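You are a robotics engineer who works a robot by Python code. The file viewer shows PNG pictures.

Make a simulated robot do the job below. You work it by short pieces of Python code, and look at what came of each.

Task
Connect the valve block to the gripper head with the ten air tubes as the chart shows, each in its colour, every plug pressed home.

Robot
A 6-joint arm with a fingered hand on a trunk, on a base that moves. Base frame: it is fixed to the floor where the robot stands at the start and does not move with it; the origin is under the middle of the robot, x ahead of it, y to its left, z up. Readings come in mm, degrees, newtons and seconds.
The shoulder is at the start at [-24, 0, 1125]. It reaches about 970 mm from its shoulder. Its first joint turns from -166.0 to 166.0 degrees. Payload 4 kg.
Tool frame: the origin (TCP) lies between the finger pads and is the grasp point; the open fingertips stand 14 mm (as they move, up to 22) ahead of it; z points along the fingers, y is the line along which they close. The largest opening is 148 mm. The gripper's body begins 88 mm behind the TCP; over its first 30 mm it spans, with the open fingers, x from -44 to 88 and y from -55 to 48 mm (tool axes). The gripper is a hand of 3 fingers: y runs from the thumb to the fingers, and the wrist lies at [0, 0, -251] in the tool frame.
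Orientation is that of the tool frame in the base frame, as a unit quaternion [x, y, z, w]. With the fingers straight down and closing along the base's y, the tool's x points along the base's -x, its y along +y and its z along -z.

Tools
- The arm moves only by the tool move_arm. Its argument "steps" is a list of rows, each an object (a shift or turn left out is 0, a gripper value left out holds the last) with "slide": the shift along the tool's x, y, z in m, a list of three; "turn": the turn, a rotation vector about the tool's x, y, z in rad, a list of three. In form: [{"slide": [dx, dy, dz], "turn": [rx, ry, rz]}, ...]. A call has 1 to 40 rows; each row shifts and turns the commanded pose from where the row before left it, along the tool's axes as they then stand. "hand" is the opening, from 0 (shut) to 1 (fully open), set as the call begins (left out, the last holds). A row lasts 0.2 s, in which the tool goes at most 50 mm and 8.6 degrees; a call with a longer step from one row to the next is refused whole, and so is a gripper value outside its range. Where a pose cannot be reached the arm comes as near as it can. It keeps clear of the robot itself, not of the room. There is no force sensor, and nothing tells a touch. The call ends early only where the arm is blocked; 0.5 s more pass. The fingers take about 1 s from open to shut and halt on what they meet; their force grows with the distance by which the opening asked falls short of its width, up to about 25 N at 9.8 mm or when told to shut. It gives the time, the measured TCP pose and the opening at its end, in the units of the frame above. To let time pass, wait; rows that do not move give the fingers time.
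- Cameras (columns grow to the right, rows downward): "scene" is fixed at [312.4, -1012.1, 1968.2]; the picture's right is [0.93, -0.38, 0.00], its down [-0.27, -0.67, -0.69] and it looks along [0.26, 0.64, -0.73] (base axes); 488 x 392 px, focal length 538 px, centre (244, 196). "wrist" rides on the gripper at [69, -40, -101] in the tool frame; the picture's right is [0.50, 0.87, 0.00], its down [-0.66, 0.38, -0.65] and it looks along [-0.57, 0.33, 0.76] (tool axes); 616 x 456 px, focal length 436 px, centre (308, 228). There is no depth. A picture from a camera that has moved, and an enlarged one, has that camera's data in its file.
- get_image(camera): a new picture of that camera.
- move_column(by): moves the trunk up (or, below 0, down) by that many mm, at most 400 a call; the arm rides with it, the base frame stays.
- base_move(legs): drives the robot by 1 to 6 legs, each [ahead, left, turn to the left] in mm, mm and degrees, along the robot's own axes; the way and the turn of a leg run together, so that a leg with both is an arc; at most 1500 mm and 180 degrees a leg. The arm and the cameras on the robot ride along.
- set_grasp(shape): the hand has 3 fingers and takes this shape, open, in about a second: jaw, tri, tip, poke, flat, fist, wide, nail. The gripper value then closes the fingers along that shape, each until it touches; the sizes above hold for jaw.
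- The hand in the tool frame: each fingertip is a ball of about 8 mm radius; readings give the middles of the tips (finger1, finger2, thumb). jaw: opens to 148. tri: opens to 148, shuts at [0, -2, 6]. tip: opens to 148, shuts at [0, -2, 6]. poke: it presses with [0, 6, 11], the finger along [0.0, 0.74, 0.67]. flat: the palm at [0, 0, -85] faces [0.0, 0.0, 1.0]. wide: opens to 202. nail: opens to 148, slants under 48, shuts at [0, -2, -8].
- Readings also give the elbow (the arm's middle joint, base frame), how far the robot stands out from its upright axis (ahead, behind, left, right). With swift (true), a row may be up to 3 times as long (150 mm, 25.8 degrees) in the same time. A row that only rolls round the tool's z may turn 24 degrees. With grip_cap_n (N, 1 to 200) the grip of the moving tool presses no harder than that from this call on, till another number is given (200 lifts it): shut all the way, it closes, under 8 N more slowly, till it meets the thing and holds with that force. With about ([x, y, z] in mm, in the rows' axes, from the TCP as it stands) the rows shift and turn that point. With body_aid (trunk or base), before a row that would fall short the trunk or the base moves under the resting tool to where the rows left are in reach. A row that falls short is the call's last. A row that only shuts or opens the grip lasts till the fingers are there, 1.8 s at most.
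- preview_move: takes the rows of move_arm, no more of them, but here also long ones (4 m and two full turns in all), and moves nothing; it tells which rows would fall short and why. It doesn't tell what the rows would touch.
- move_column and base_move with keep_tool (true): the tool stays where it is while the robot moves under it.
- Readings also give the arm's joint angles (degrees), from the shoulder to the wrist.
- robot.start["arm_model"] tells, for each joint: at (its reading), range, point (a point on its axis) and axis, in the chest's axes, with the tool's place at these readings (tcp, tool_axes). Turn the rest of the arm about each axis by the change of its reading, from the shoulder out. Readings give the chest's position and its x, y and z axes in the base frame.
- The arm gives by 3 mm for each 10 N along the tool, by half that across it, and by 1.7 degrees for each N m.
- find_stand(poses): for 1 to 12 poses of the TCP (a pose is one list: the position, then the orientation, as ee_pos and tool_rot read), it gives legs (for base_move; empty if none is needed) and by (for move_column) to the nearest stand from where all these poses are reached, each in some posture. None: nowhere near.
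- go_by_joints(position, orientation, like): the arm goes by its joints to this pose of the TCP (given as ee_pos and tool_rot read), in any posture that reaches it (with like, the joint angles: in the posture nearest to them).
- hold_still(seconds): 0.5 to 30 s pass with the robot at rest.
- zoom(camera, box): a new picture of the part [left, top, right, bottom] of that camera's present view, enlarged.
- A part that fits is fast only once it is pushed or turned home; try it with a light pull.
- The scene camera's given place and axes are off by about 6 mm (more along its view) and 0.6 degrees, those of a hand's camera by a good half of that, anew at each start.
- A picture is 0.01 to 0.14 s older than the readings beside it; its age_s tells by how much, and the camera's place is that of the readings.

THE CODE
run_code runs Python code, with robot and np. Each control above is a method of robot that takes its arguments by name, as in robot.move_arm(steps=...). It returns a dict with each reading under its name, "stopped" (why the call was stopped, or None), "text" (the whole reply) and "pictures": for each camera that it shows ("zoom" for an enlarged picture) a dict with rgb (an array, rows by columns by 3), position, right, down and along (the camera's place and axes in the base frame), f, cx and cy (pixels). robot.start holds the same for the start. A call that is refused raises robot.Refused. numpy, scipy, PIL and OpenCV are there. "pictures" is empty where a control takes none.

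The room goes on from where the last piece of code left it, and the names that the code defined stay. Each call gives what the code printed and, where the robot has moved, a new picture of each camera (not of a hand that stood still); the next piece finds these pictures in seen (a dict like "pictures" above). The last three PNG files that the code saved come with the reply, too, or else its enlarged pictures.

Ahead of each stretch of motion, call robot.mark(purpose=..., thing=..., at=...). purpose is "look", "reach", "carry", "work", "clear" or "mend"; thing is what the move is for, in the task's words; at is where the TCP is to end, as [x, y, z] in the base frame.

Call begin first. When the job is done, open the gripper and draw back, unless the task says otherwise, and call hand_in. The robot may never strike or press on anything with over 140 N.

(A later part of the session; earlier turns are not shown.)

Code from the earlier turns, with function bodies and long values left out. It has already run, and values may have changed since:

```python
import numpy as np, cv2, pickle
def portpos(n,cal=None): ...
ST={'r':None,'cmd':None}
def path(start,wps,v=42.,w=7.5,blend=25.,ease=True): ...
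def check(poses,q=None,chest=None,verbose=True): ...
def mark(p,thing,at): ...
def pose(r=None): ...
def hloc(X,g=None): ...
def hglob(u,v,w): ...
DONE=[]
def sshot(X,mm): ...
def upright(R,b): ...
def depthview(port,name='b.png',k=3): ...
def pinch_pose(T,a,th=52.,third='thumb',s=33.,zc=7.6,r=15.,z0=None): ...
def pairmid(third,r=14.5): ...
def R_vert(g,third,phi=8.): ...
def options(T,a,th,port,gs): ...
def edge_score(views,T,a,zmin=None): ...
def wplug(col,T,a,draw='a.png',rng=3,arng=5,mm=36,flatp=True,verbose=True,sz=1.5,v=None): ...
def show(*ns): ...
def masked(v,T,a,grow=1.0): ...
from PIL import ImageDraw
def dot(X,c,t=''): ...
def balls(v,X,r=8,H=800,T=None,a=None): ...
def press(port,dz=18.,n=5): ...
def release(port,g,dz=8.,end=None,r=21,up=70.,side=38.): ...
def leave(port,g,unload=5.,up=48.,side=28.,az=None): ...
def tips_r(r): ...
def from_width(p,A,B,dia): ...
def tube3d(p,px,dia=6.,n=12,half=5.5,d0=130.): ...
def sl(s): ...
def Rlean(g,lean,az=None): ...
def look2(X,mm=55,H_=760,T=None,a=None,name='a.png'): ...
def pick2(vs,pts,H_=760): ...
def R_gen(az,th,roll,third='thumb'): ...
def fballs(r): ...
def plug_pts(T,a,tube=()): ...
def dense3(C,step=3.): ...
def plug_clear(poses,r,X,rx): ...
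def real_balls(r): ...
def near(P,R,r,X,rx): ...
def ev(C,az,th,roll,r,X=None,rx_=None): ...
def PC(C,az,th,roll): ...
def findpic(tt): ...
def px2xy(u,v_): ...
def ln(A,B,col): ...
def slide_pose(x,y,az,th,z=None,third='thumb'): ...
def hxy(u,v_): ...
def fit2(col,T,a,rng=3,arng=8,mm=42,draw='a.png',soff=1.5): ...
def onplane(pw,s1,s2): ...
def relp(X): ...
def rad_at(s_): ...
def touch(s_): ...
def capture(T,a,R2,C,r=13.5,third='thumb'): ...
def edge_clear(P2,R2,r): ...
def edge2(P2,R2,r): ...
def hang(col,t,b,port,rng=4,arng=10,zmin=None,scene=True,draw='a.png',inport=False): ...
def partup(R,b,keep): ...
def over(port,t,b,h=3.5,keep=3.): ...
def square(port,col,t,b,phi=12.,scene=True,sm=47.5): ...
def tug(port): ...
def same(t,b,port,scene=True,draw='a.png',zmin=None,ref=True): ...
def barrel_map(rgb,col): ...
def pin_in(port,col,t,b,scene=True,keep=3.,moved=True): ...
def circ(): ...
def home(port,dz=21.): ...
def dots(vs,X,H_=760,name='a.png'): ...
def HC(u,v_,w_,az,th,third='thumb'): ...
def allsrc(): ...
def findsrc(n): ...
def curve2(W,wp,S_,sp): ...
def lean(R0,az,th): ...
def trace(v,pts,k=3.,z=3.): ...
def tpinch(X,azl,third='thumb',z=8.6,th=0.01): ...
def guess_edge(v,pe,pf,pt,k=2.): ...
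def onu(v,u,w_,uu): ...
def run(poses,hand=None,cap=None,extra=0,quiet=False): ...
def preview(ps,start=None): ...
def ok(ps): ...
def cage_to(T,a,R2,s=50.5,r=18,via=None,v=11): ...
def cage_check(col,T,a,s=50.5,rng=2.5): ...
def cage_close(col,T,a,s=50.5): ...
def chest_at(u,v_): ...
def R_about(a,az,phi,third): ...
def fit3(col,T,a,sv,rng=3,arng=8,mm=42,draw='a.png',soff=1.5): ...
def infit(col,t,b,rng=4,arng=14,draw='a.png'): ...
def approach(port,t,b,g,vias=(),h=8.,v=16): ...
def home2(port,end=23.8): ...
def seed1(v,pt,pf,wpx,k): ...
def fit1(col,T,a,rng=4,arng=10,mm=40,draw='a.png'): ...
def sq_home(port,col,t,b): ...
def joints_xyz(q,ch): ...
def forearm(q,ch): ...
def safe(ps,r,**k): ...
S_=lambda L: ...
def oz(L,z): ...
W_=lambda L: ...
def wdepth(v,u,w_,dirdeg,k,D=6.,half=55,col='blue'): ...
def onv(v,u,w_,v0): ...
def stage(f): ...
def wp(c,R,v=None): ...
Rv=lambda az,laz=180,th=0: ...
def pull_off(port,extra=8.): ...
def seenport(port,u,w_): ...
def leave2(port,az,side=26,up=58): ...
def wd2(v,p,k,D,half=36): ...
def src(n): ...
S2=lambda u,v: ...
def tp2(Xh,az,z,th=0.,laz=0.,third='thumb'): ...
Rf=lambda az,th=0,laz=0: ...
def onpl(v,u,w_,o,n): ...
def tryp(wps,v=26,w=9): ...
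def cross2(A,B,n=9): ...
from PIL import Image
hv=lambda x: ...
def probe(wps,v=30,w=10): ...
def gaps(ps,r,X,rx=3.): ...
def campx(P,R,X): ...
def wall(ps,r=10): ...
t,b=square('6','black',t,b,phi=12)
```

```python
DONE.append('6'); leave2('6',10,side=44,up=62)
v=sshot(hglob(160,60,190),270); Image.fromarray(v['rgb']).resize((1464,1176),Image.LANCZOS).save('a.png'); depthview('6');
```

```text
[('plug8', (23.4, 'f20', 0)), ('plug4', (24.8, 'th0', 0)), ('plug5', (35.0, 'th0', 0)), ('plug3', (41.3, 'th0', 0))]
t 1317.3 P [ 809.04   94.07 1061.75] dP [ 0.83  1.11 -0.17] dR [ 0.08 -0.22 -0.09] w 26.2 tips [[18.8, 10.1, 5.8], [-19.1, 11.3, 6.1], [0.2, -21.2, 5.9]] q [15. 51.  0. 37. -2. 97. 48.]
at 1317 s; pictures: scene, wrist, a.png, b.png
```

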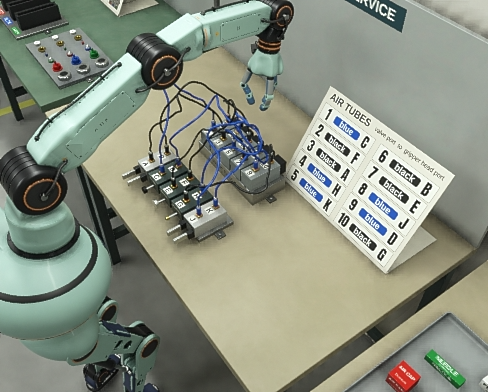

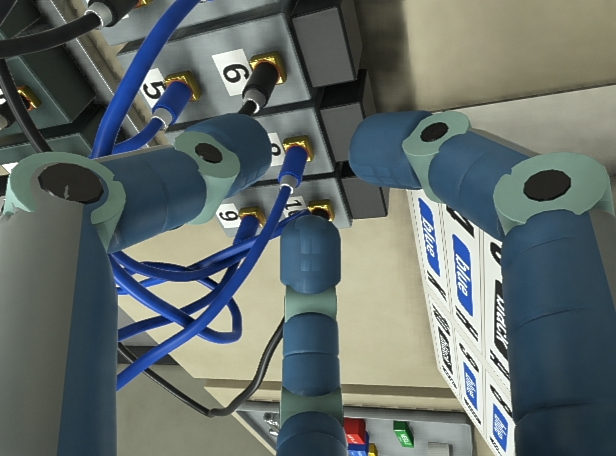

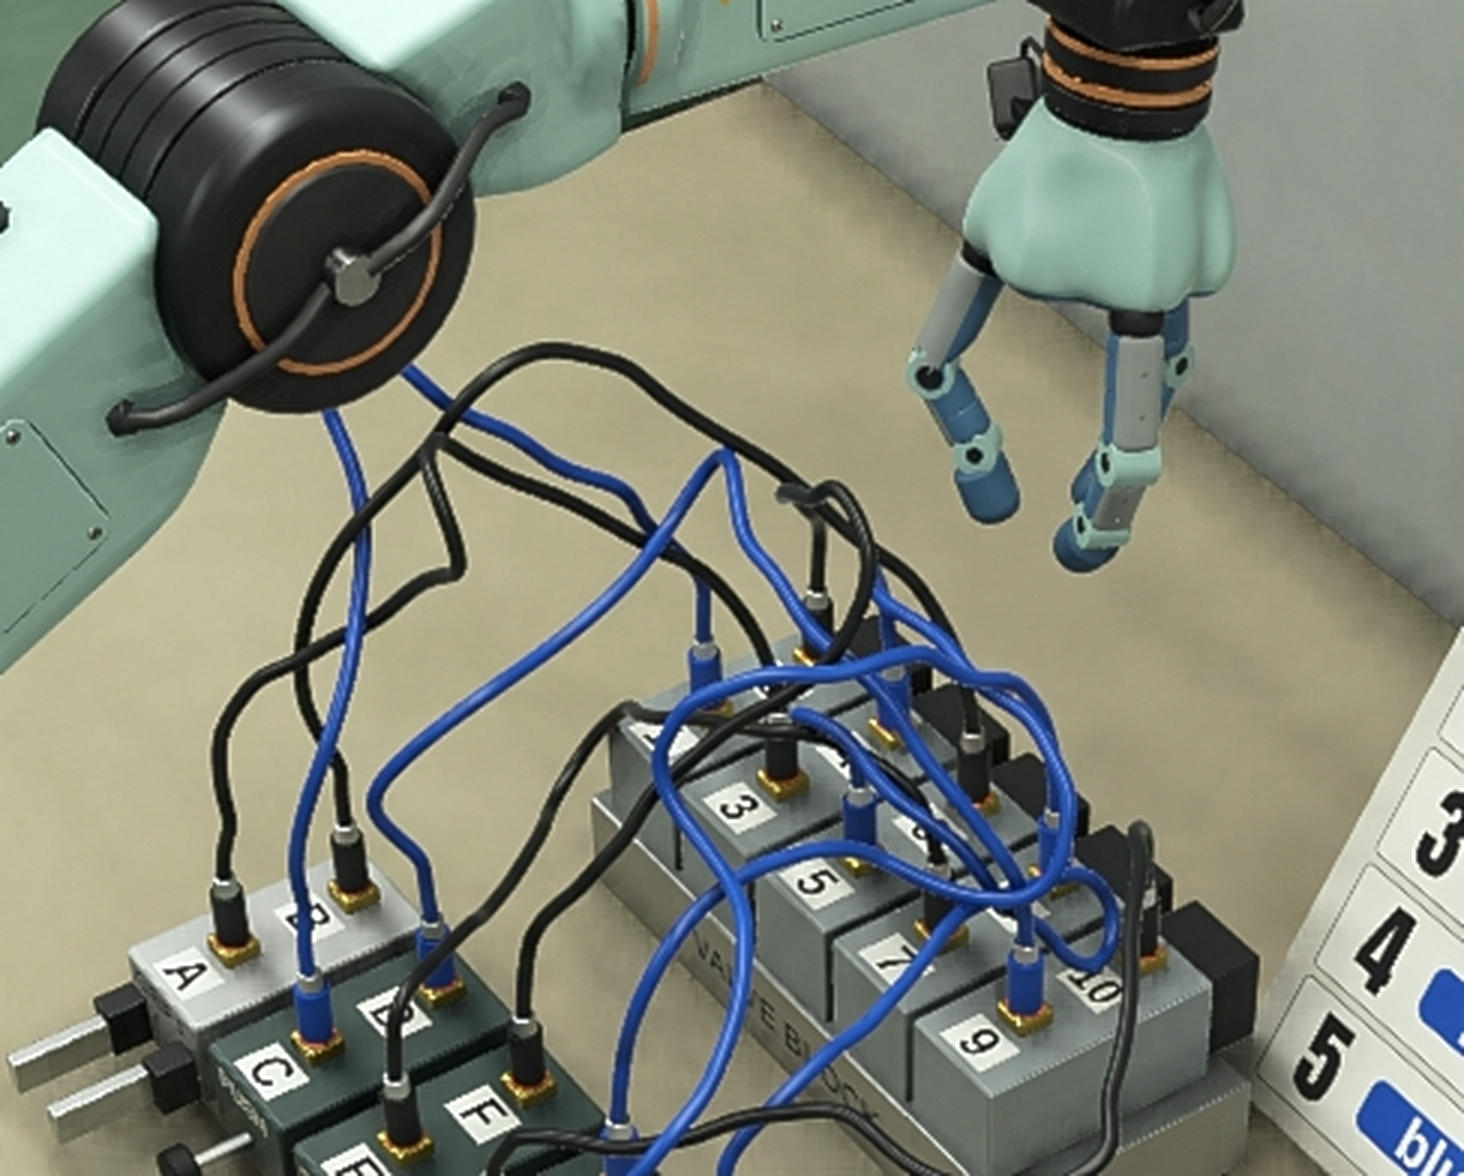

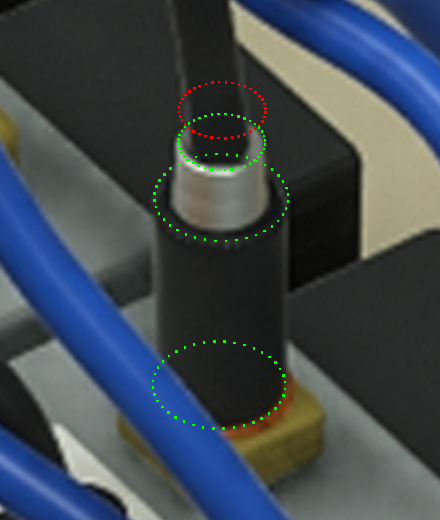

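```python
def sheet(names,name):
    ims=[]
    for n in names:
        im=depthview(n,name=None).resize((300,355),Image.LANCZOS); ImageDraw.Draw(im).text((6,6),n,fill=(255,255,0)); ims.append(im)
    S=Image.new('RGB',(1500,710))
    for i,im in enumerate(ims): S.paste(im,(i%5*300,i//5*355))
    S.save(name)
sheet(list('ACEGJBDFHK'),'a.png'); sheet(['1','3','5','7','9','2','4','6','8','10'],'b.png')
z=robot.zoom(camera='wrist',box=[130,20,400,240])['pictures']['zoom']; Image.fromarray(z['rgb']).resize((1232,912),Image.LANCZOS).save('c.png')
```

```text
at 1317 s; pictures: a.png, b.png, c.png
```

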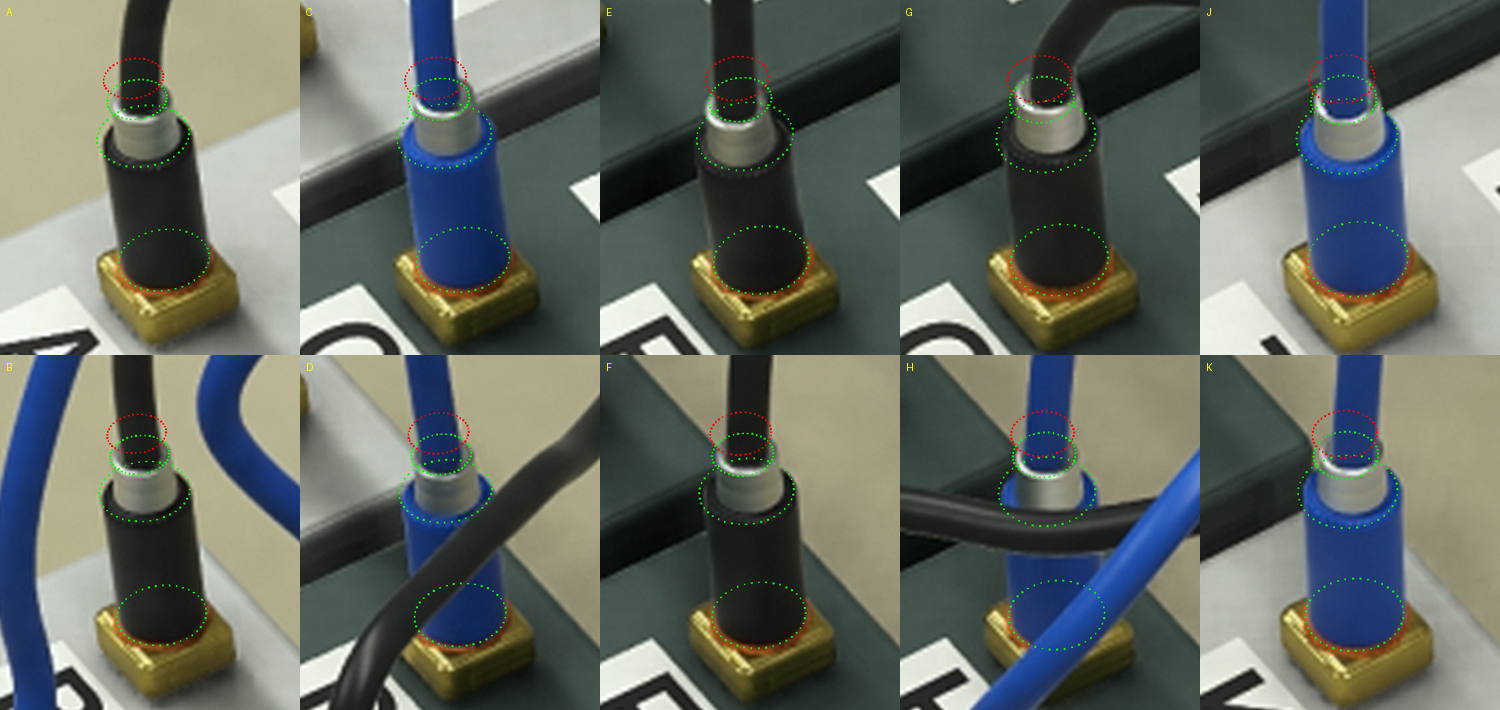

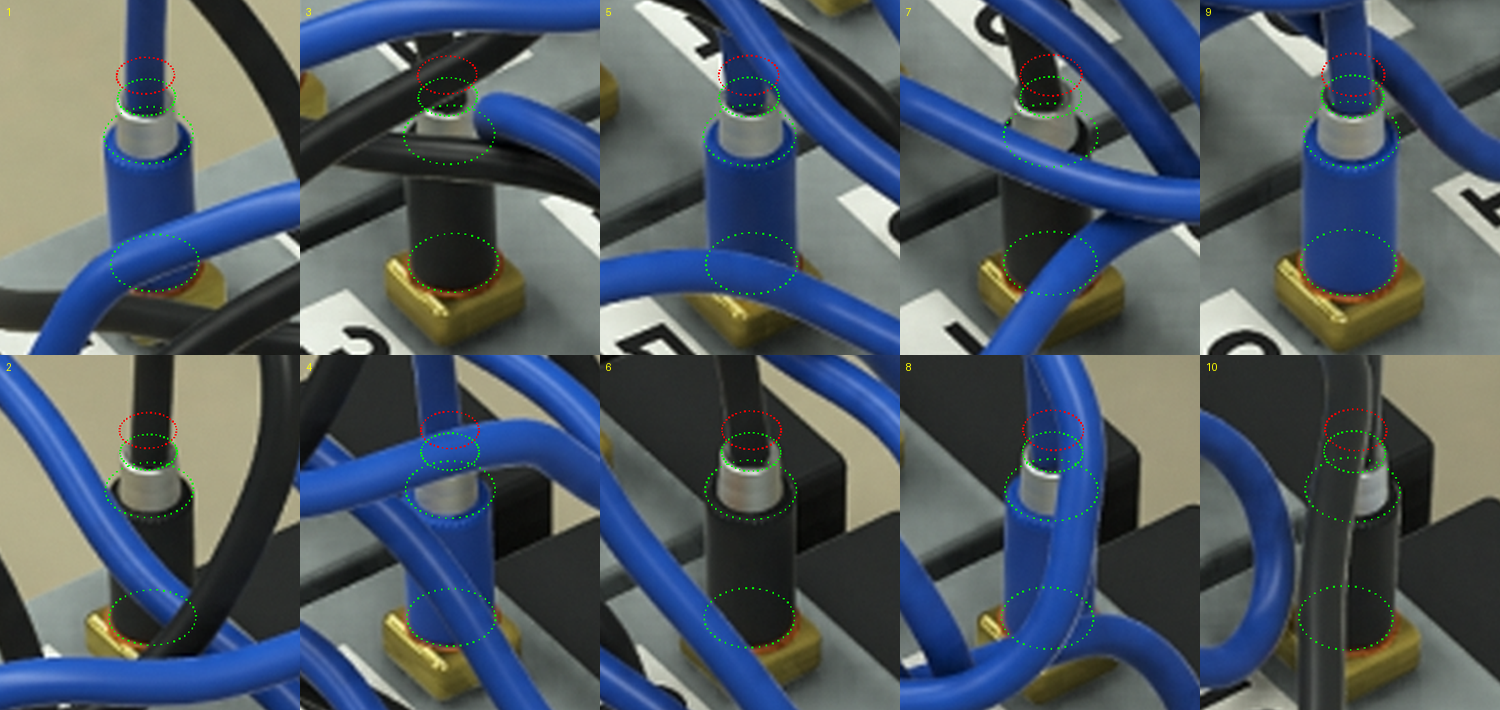

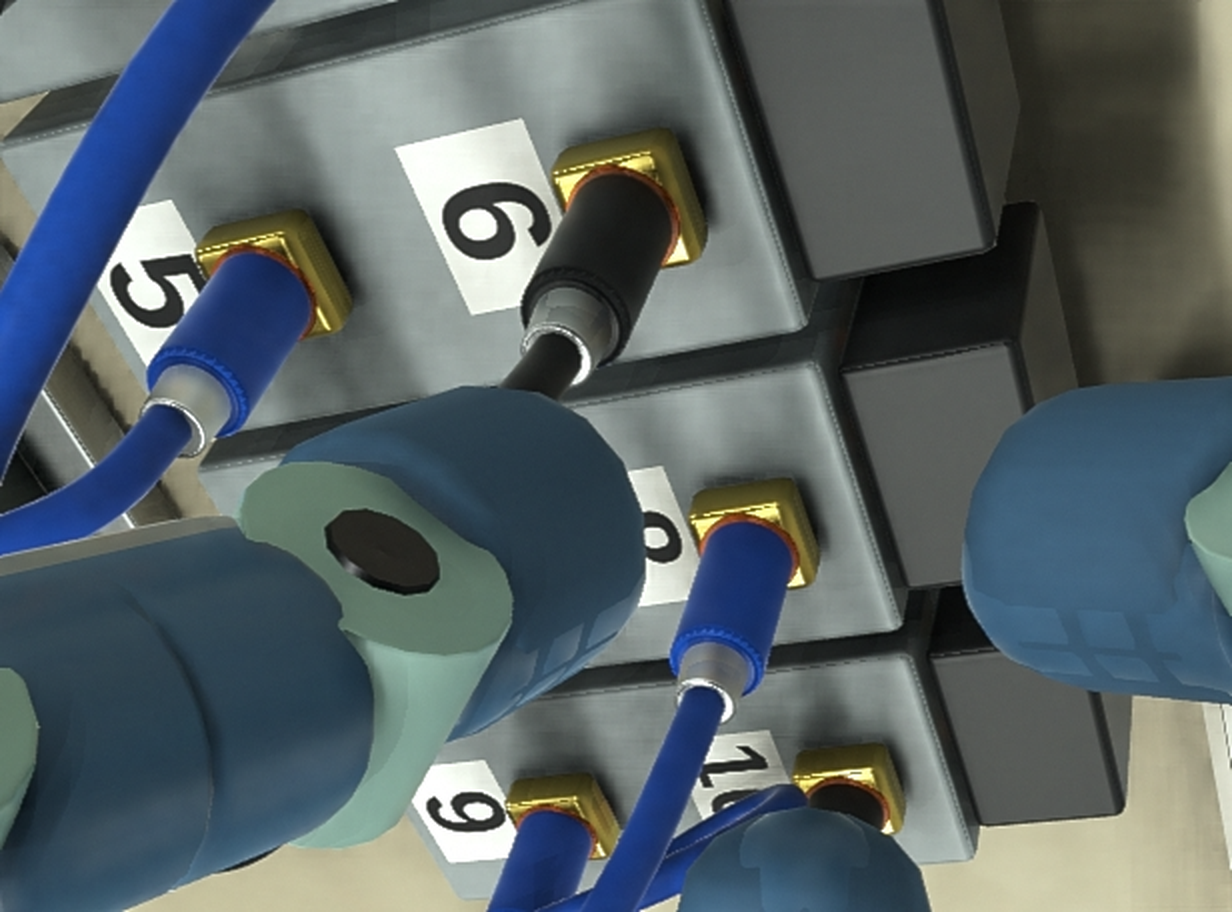

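```python
P,R=pose(); ST['cmd']=(P,R)
wps=[wp((280,50,285),Rv(138,197,0)),wp((235,175,365),Rv(146)),wp((70,340,385),Rv(160))]
ps=path(ST['cmd'],wps,v=32,w=9); safe(ps,21,skip=('6',)); ok(ps); check(ps)
k=next(i for i,p in enumerate(ps) if hloc(p[0])[2]>345); print(k,len(ps))
mark('clear',ST['thing'],ps[-1][0]); run(ps[:k],quiet=True); run(ps[k:],hand=1.0,cap=200,extra=1)
v=sshot(hglob(110,0,150),300); Image.fromarray(v['rgb']).resize((1464,1176),Image.LANCZOS).save('a.png')
z=robot.zoom(camera='scene',box=[265,80,470,280])['pictures']['zoom']; Image.fromarray(z['rgb']).resize((976,784),Image.LANCZOS).save('b.png')
```

```text
[('plug4', (77.3, 'th0', 0)), ('plug8', (89.3, 'f20', 0)), ('plug2', (100.1, 'th0', 0)), ('plug3', (104.4, 'th0', 0))]
rows 17 ik err 0.03 end [-23.  20.   0.  62.  -3.  91.  60.] min [-23.  20.   0.  37.  -3.  90.  46.] max [15. 51.  0. 62.  2. 99. 60.] step 6.0
7 17
t 1321.8 P [ 537.23  366.49 1240.84] dP [ 2.4  -0.18  0.64] dR [-0.32  0.11  0.05] w 147.2 tips [[71.1, 41.2, 6.4], [-71.3, 41.1, 5.7], [-0.1, -81.7, 5.8]] q [-23.  21.   0.  60.  -3.  93.  60.]
at 1322 s; pictures: scene, wrist, a.png, b.png
```

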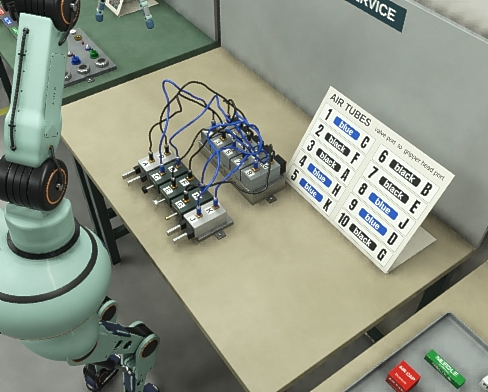

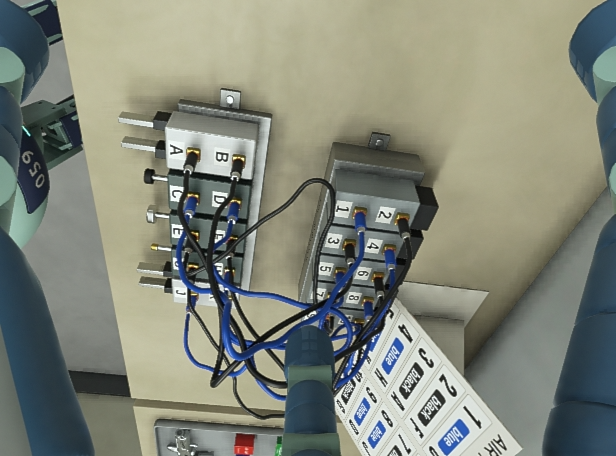

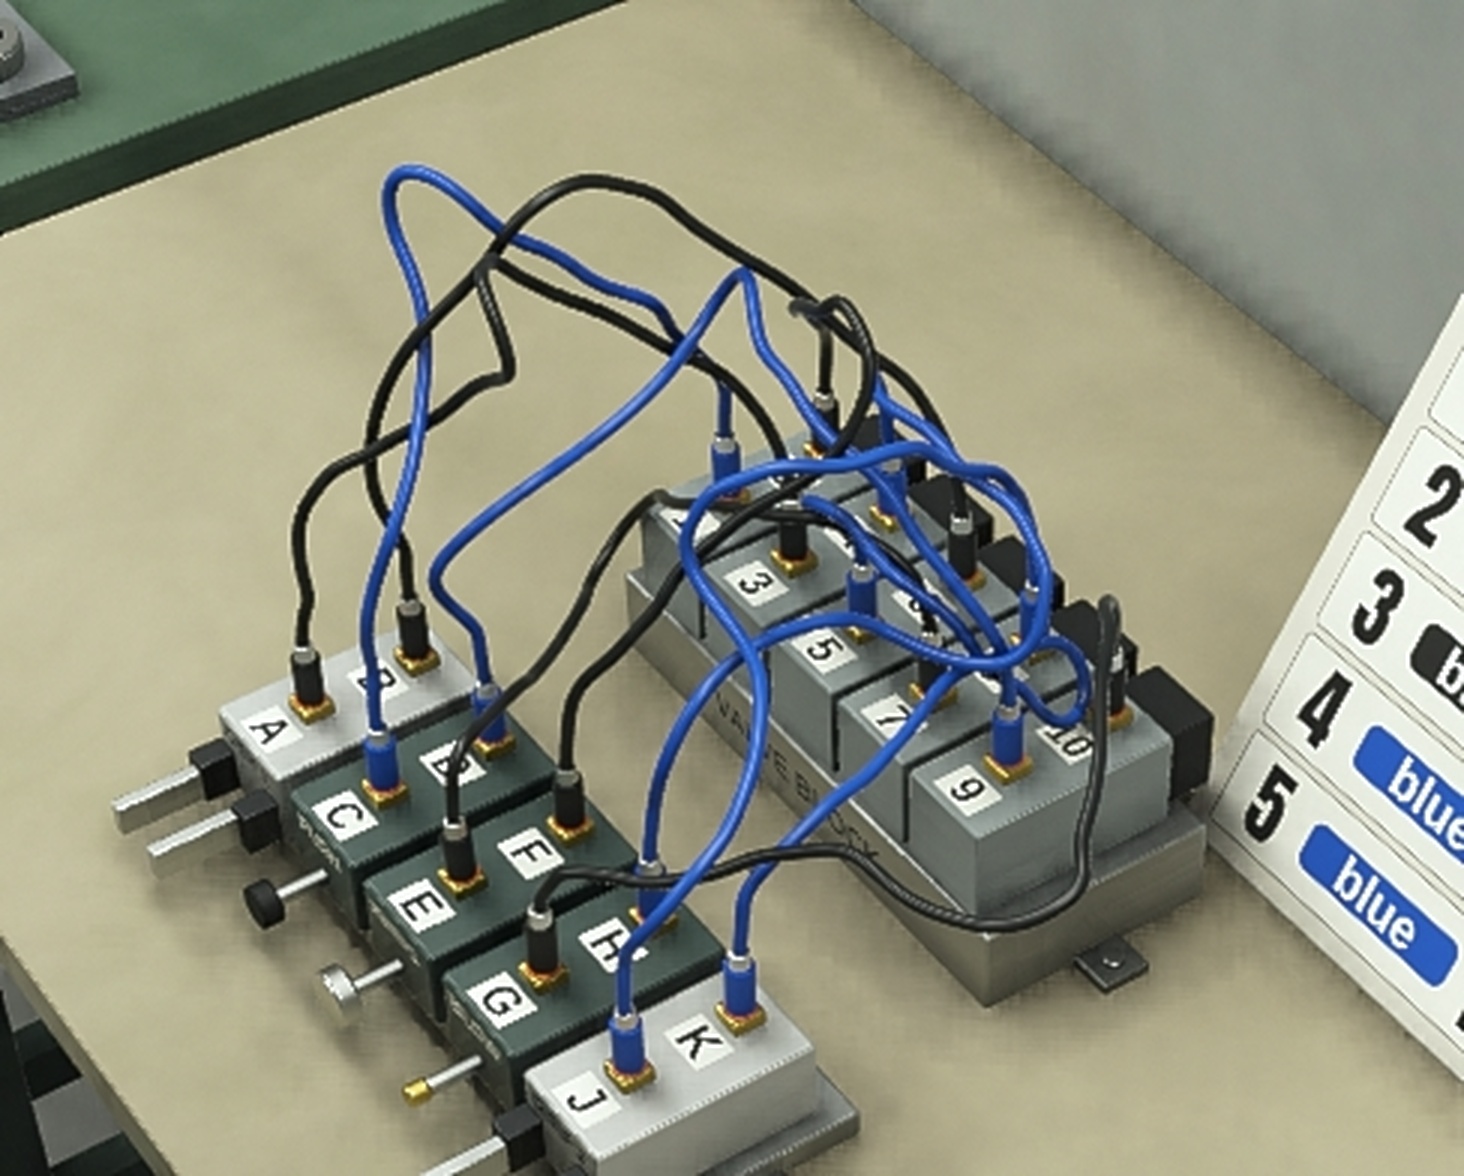

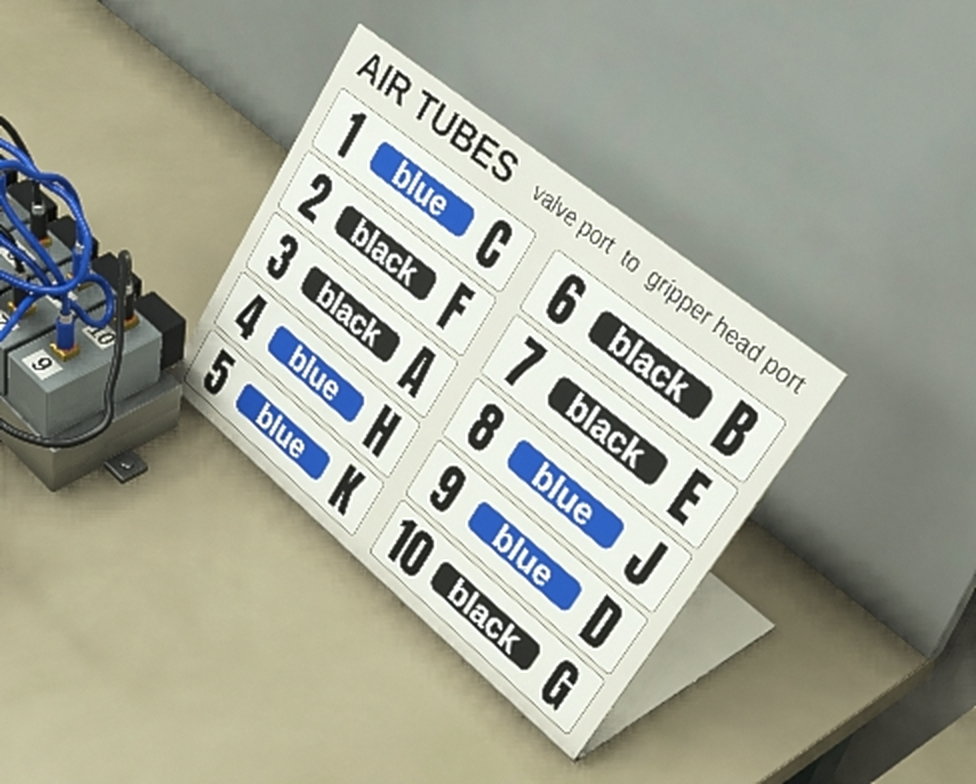

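```python
sheet(list('ACEGJBDFHK'),'a.png'); sheet(['1','3','5','7','9','2','4','6','8','10'],'b.png')
a0_=robot.start['pictures']['scene']['rgb']; a1_=robot.get_image(camera='scene')['pictures']['scene']['rgb']
Image.fromarray(np.hstack([a0_,a1_])).resize((1708,686),Image.LANCZOS).save('c.png')
```

```text
at 1322 s; pictures: a.png, b.png, c.png
```

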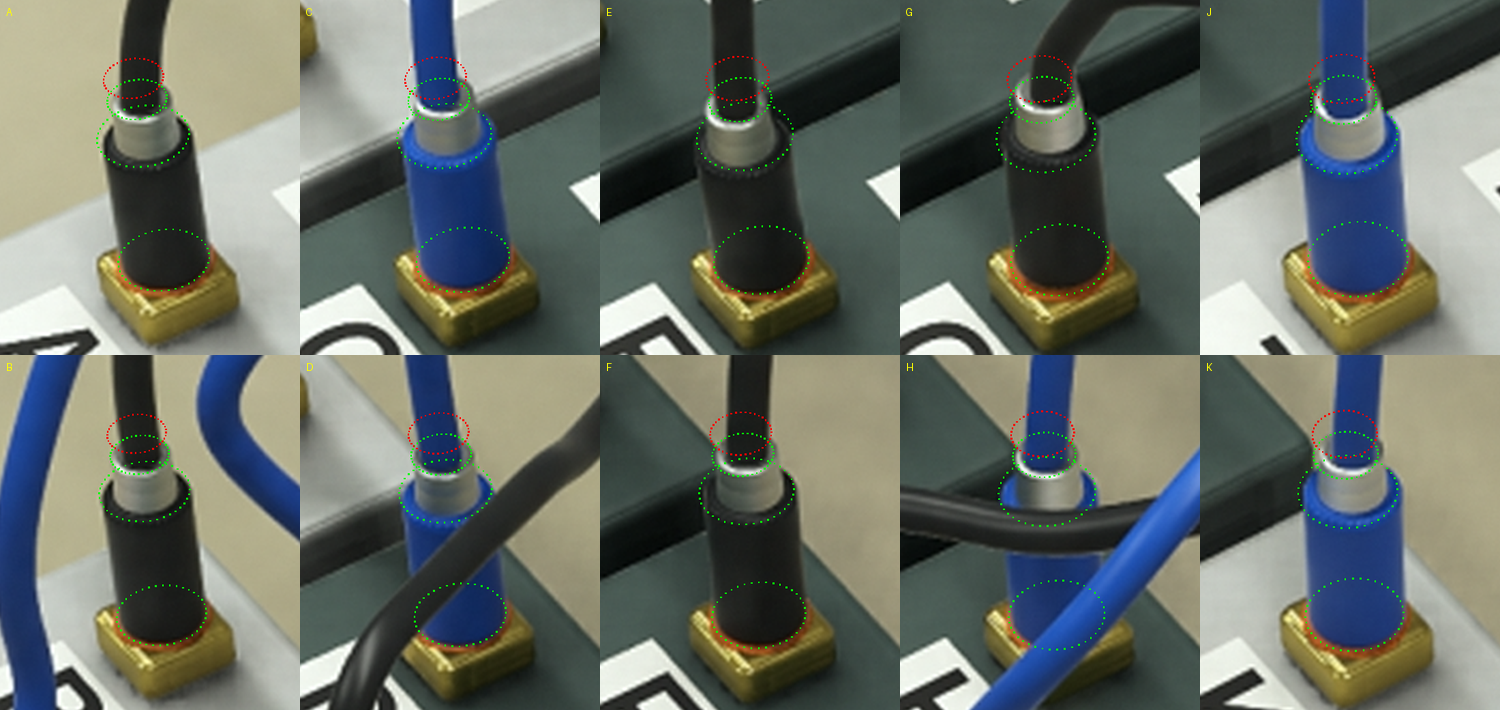

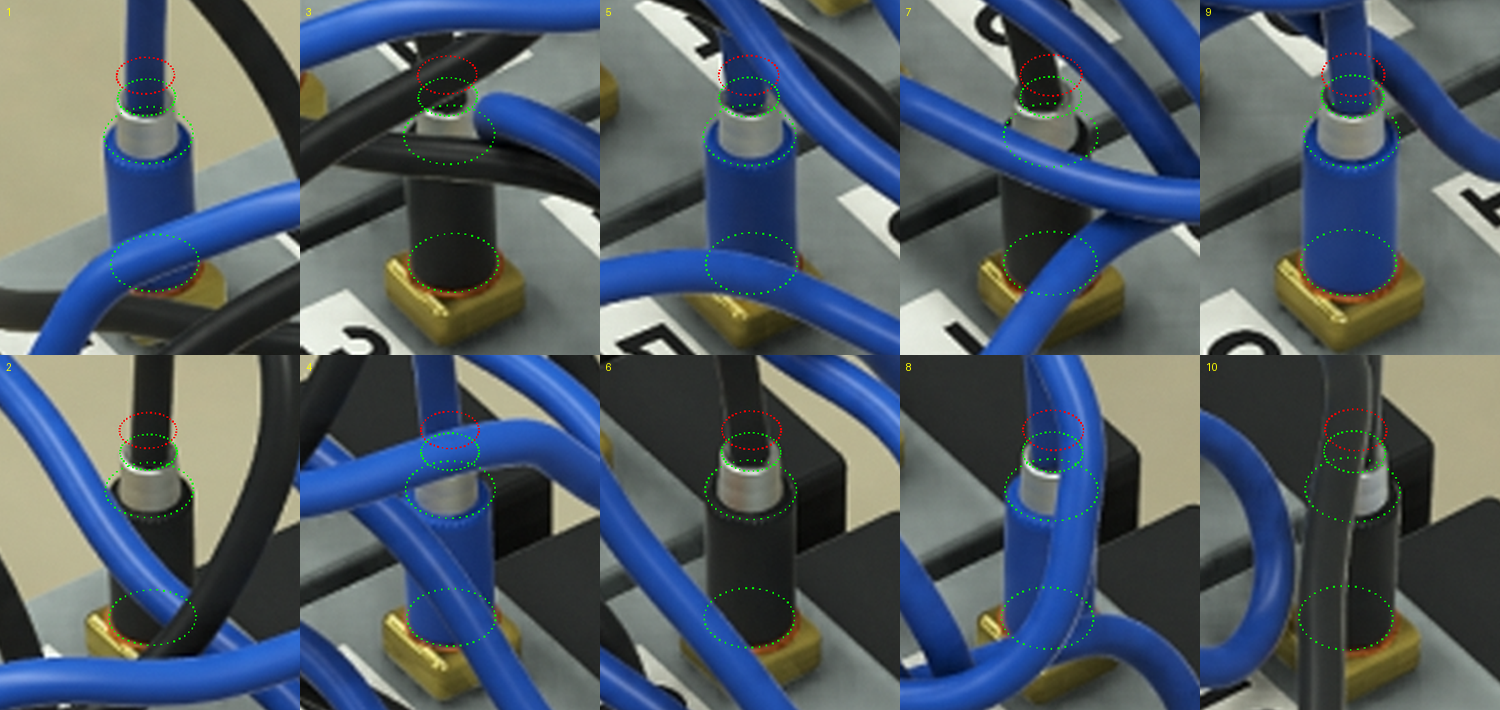

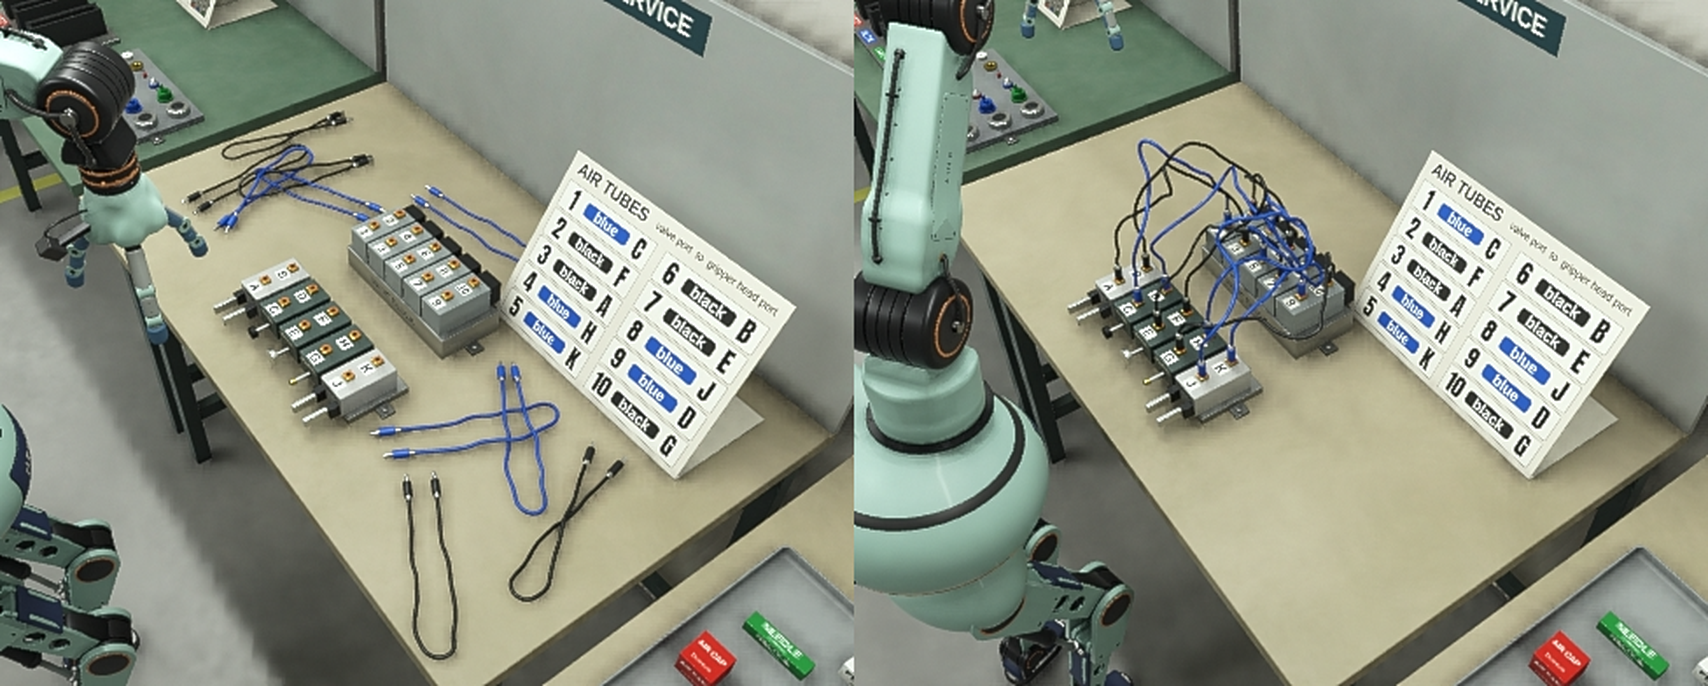

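Request:
hand_in()

```text
Handed in.
```

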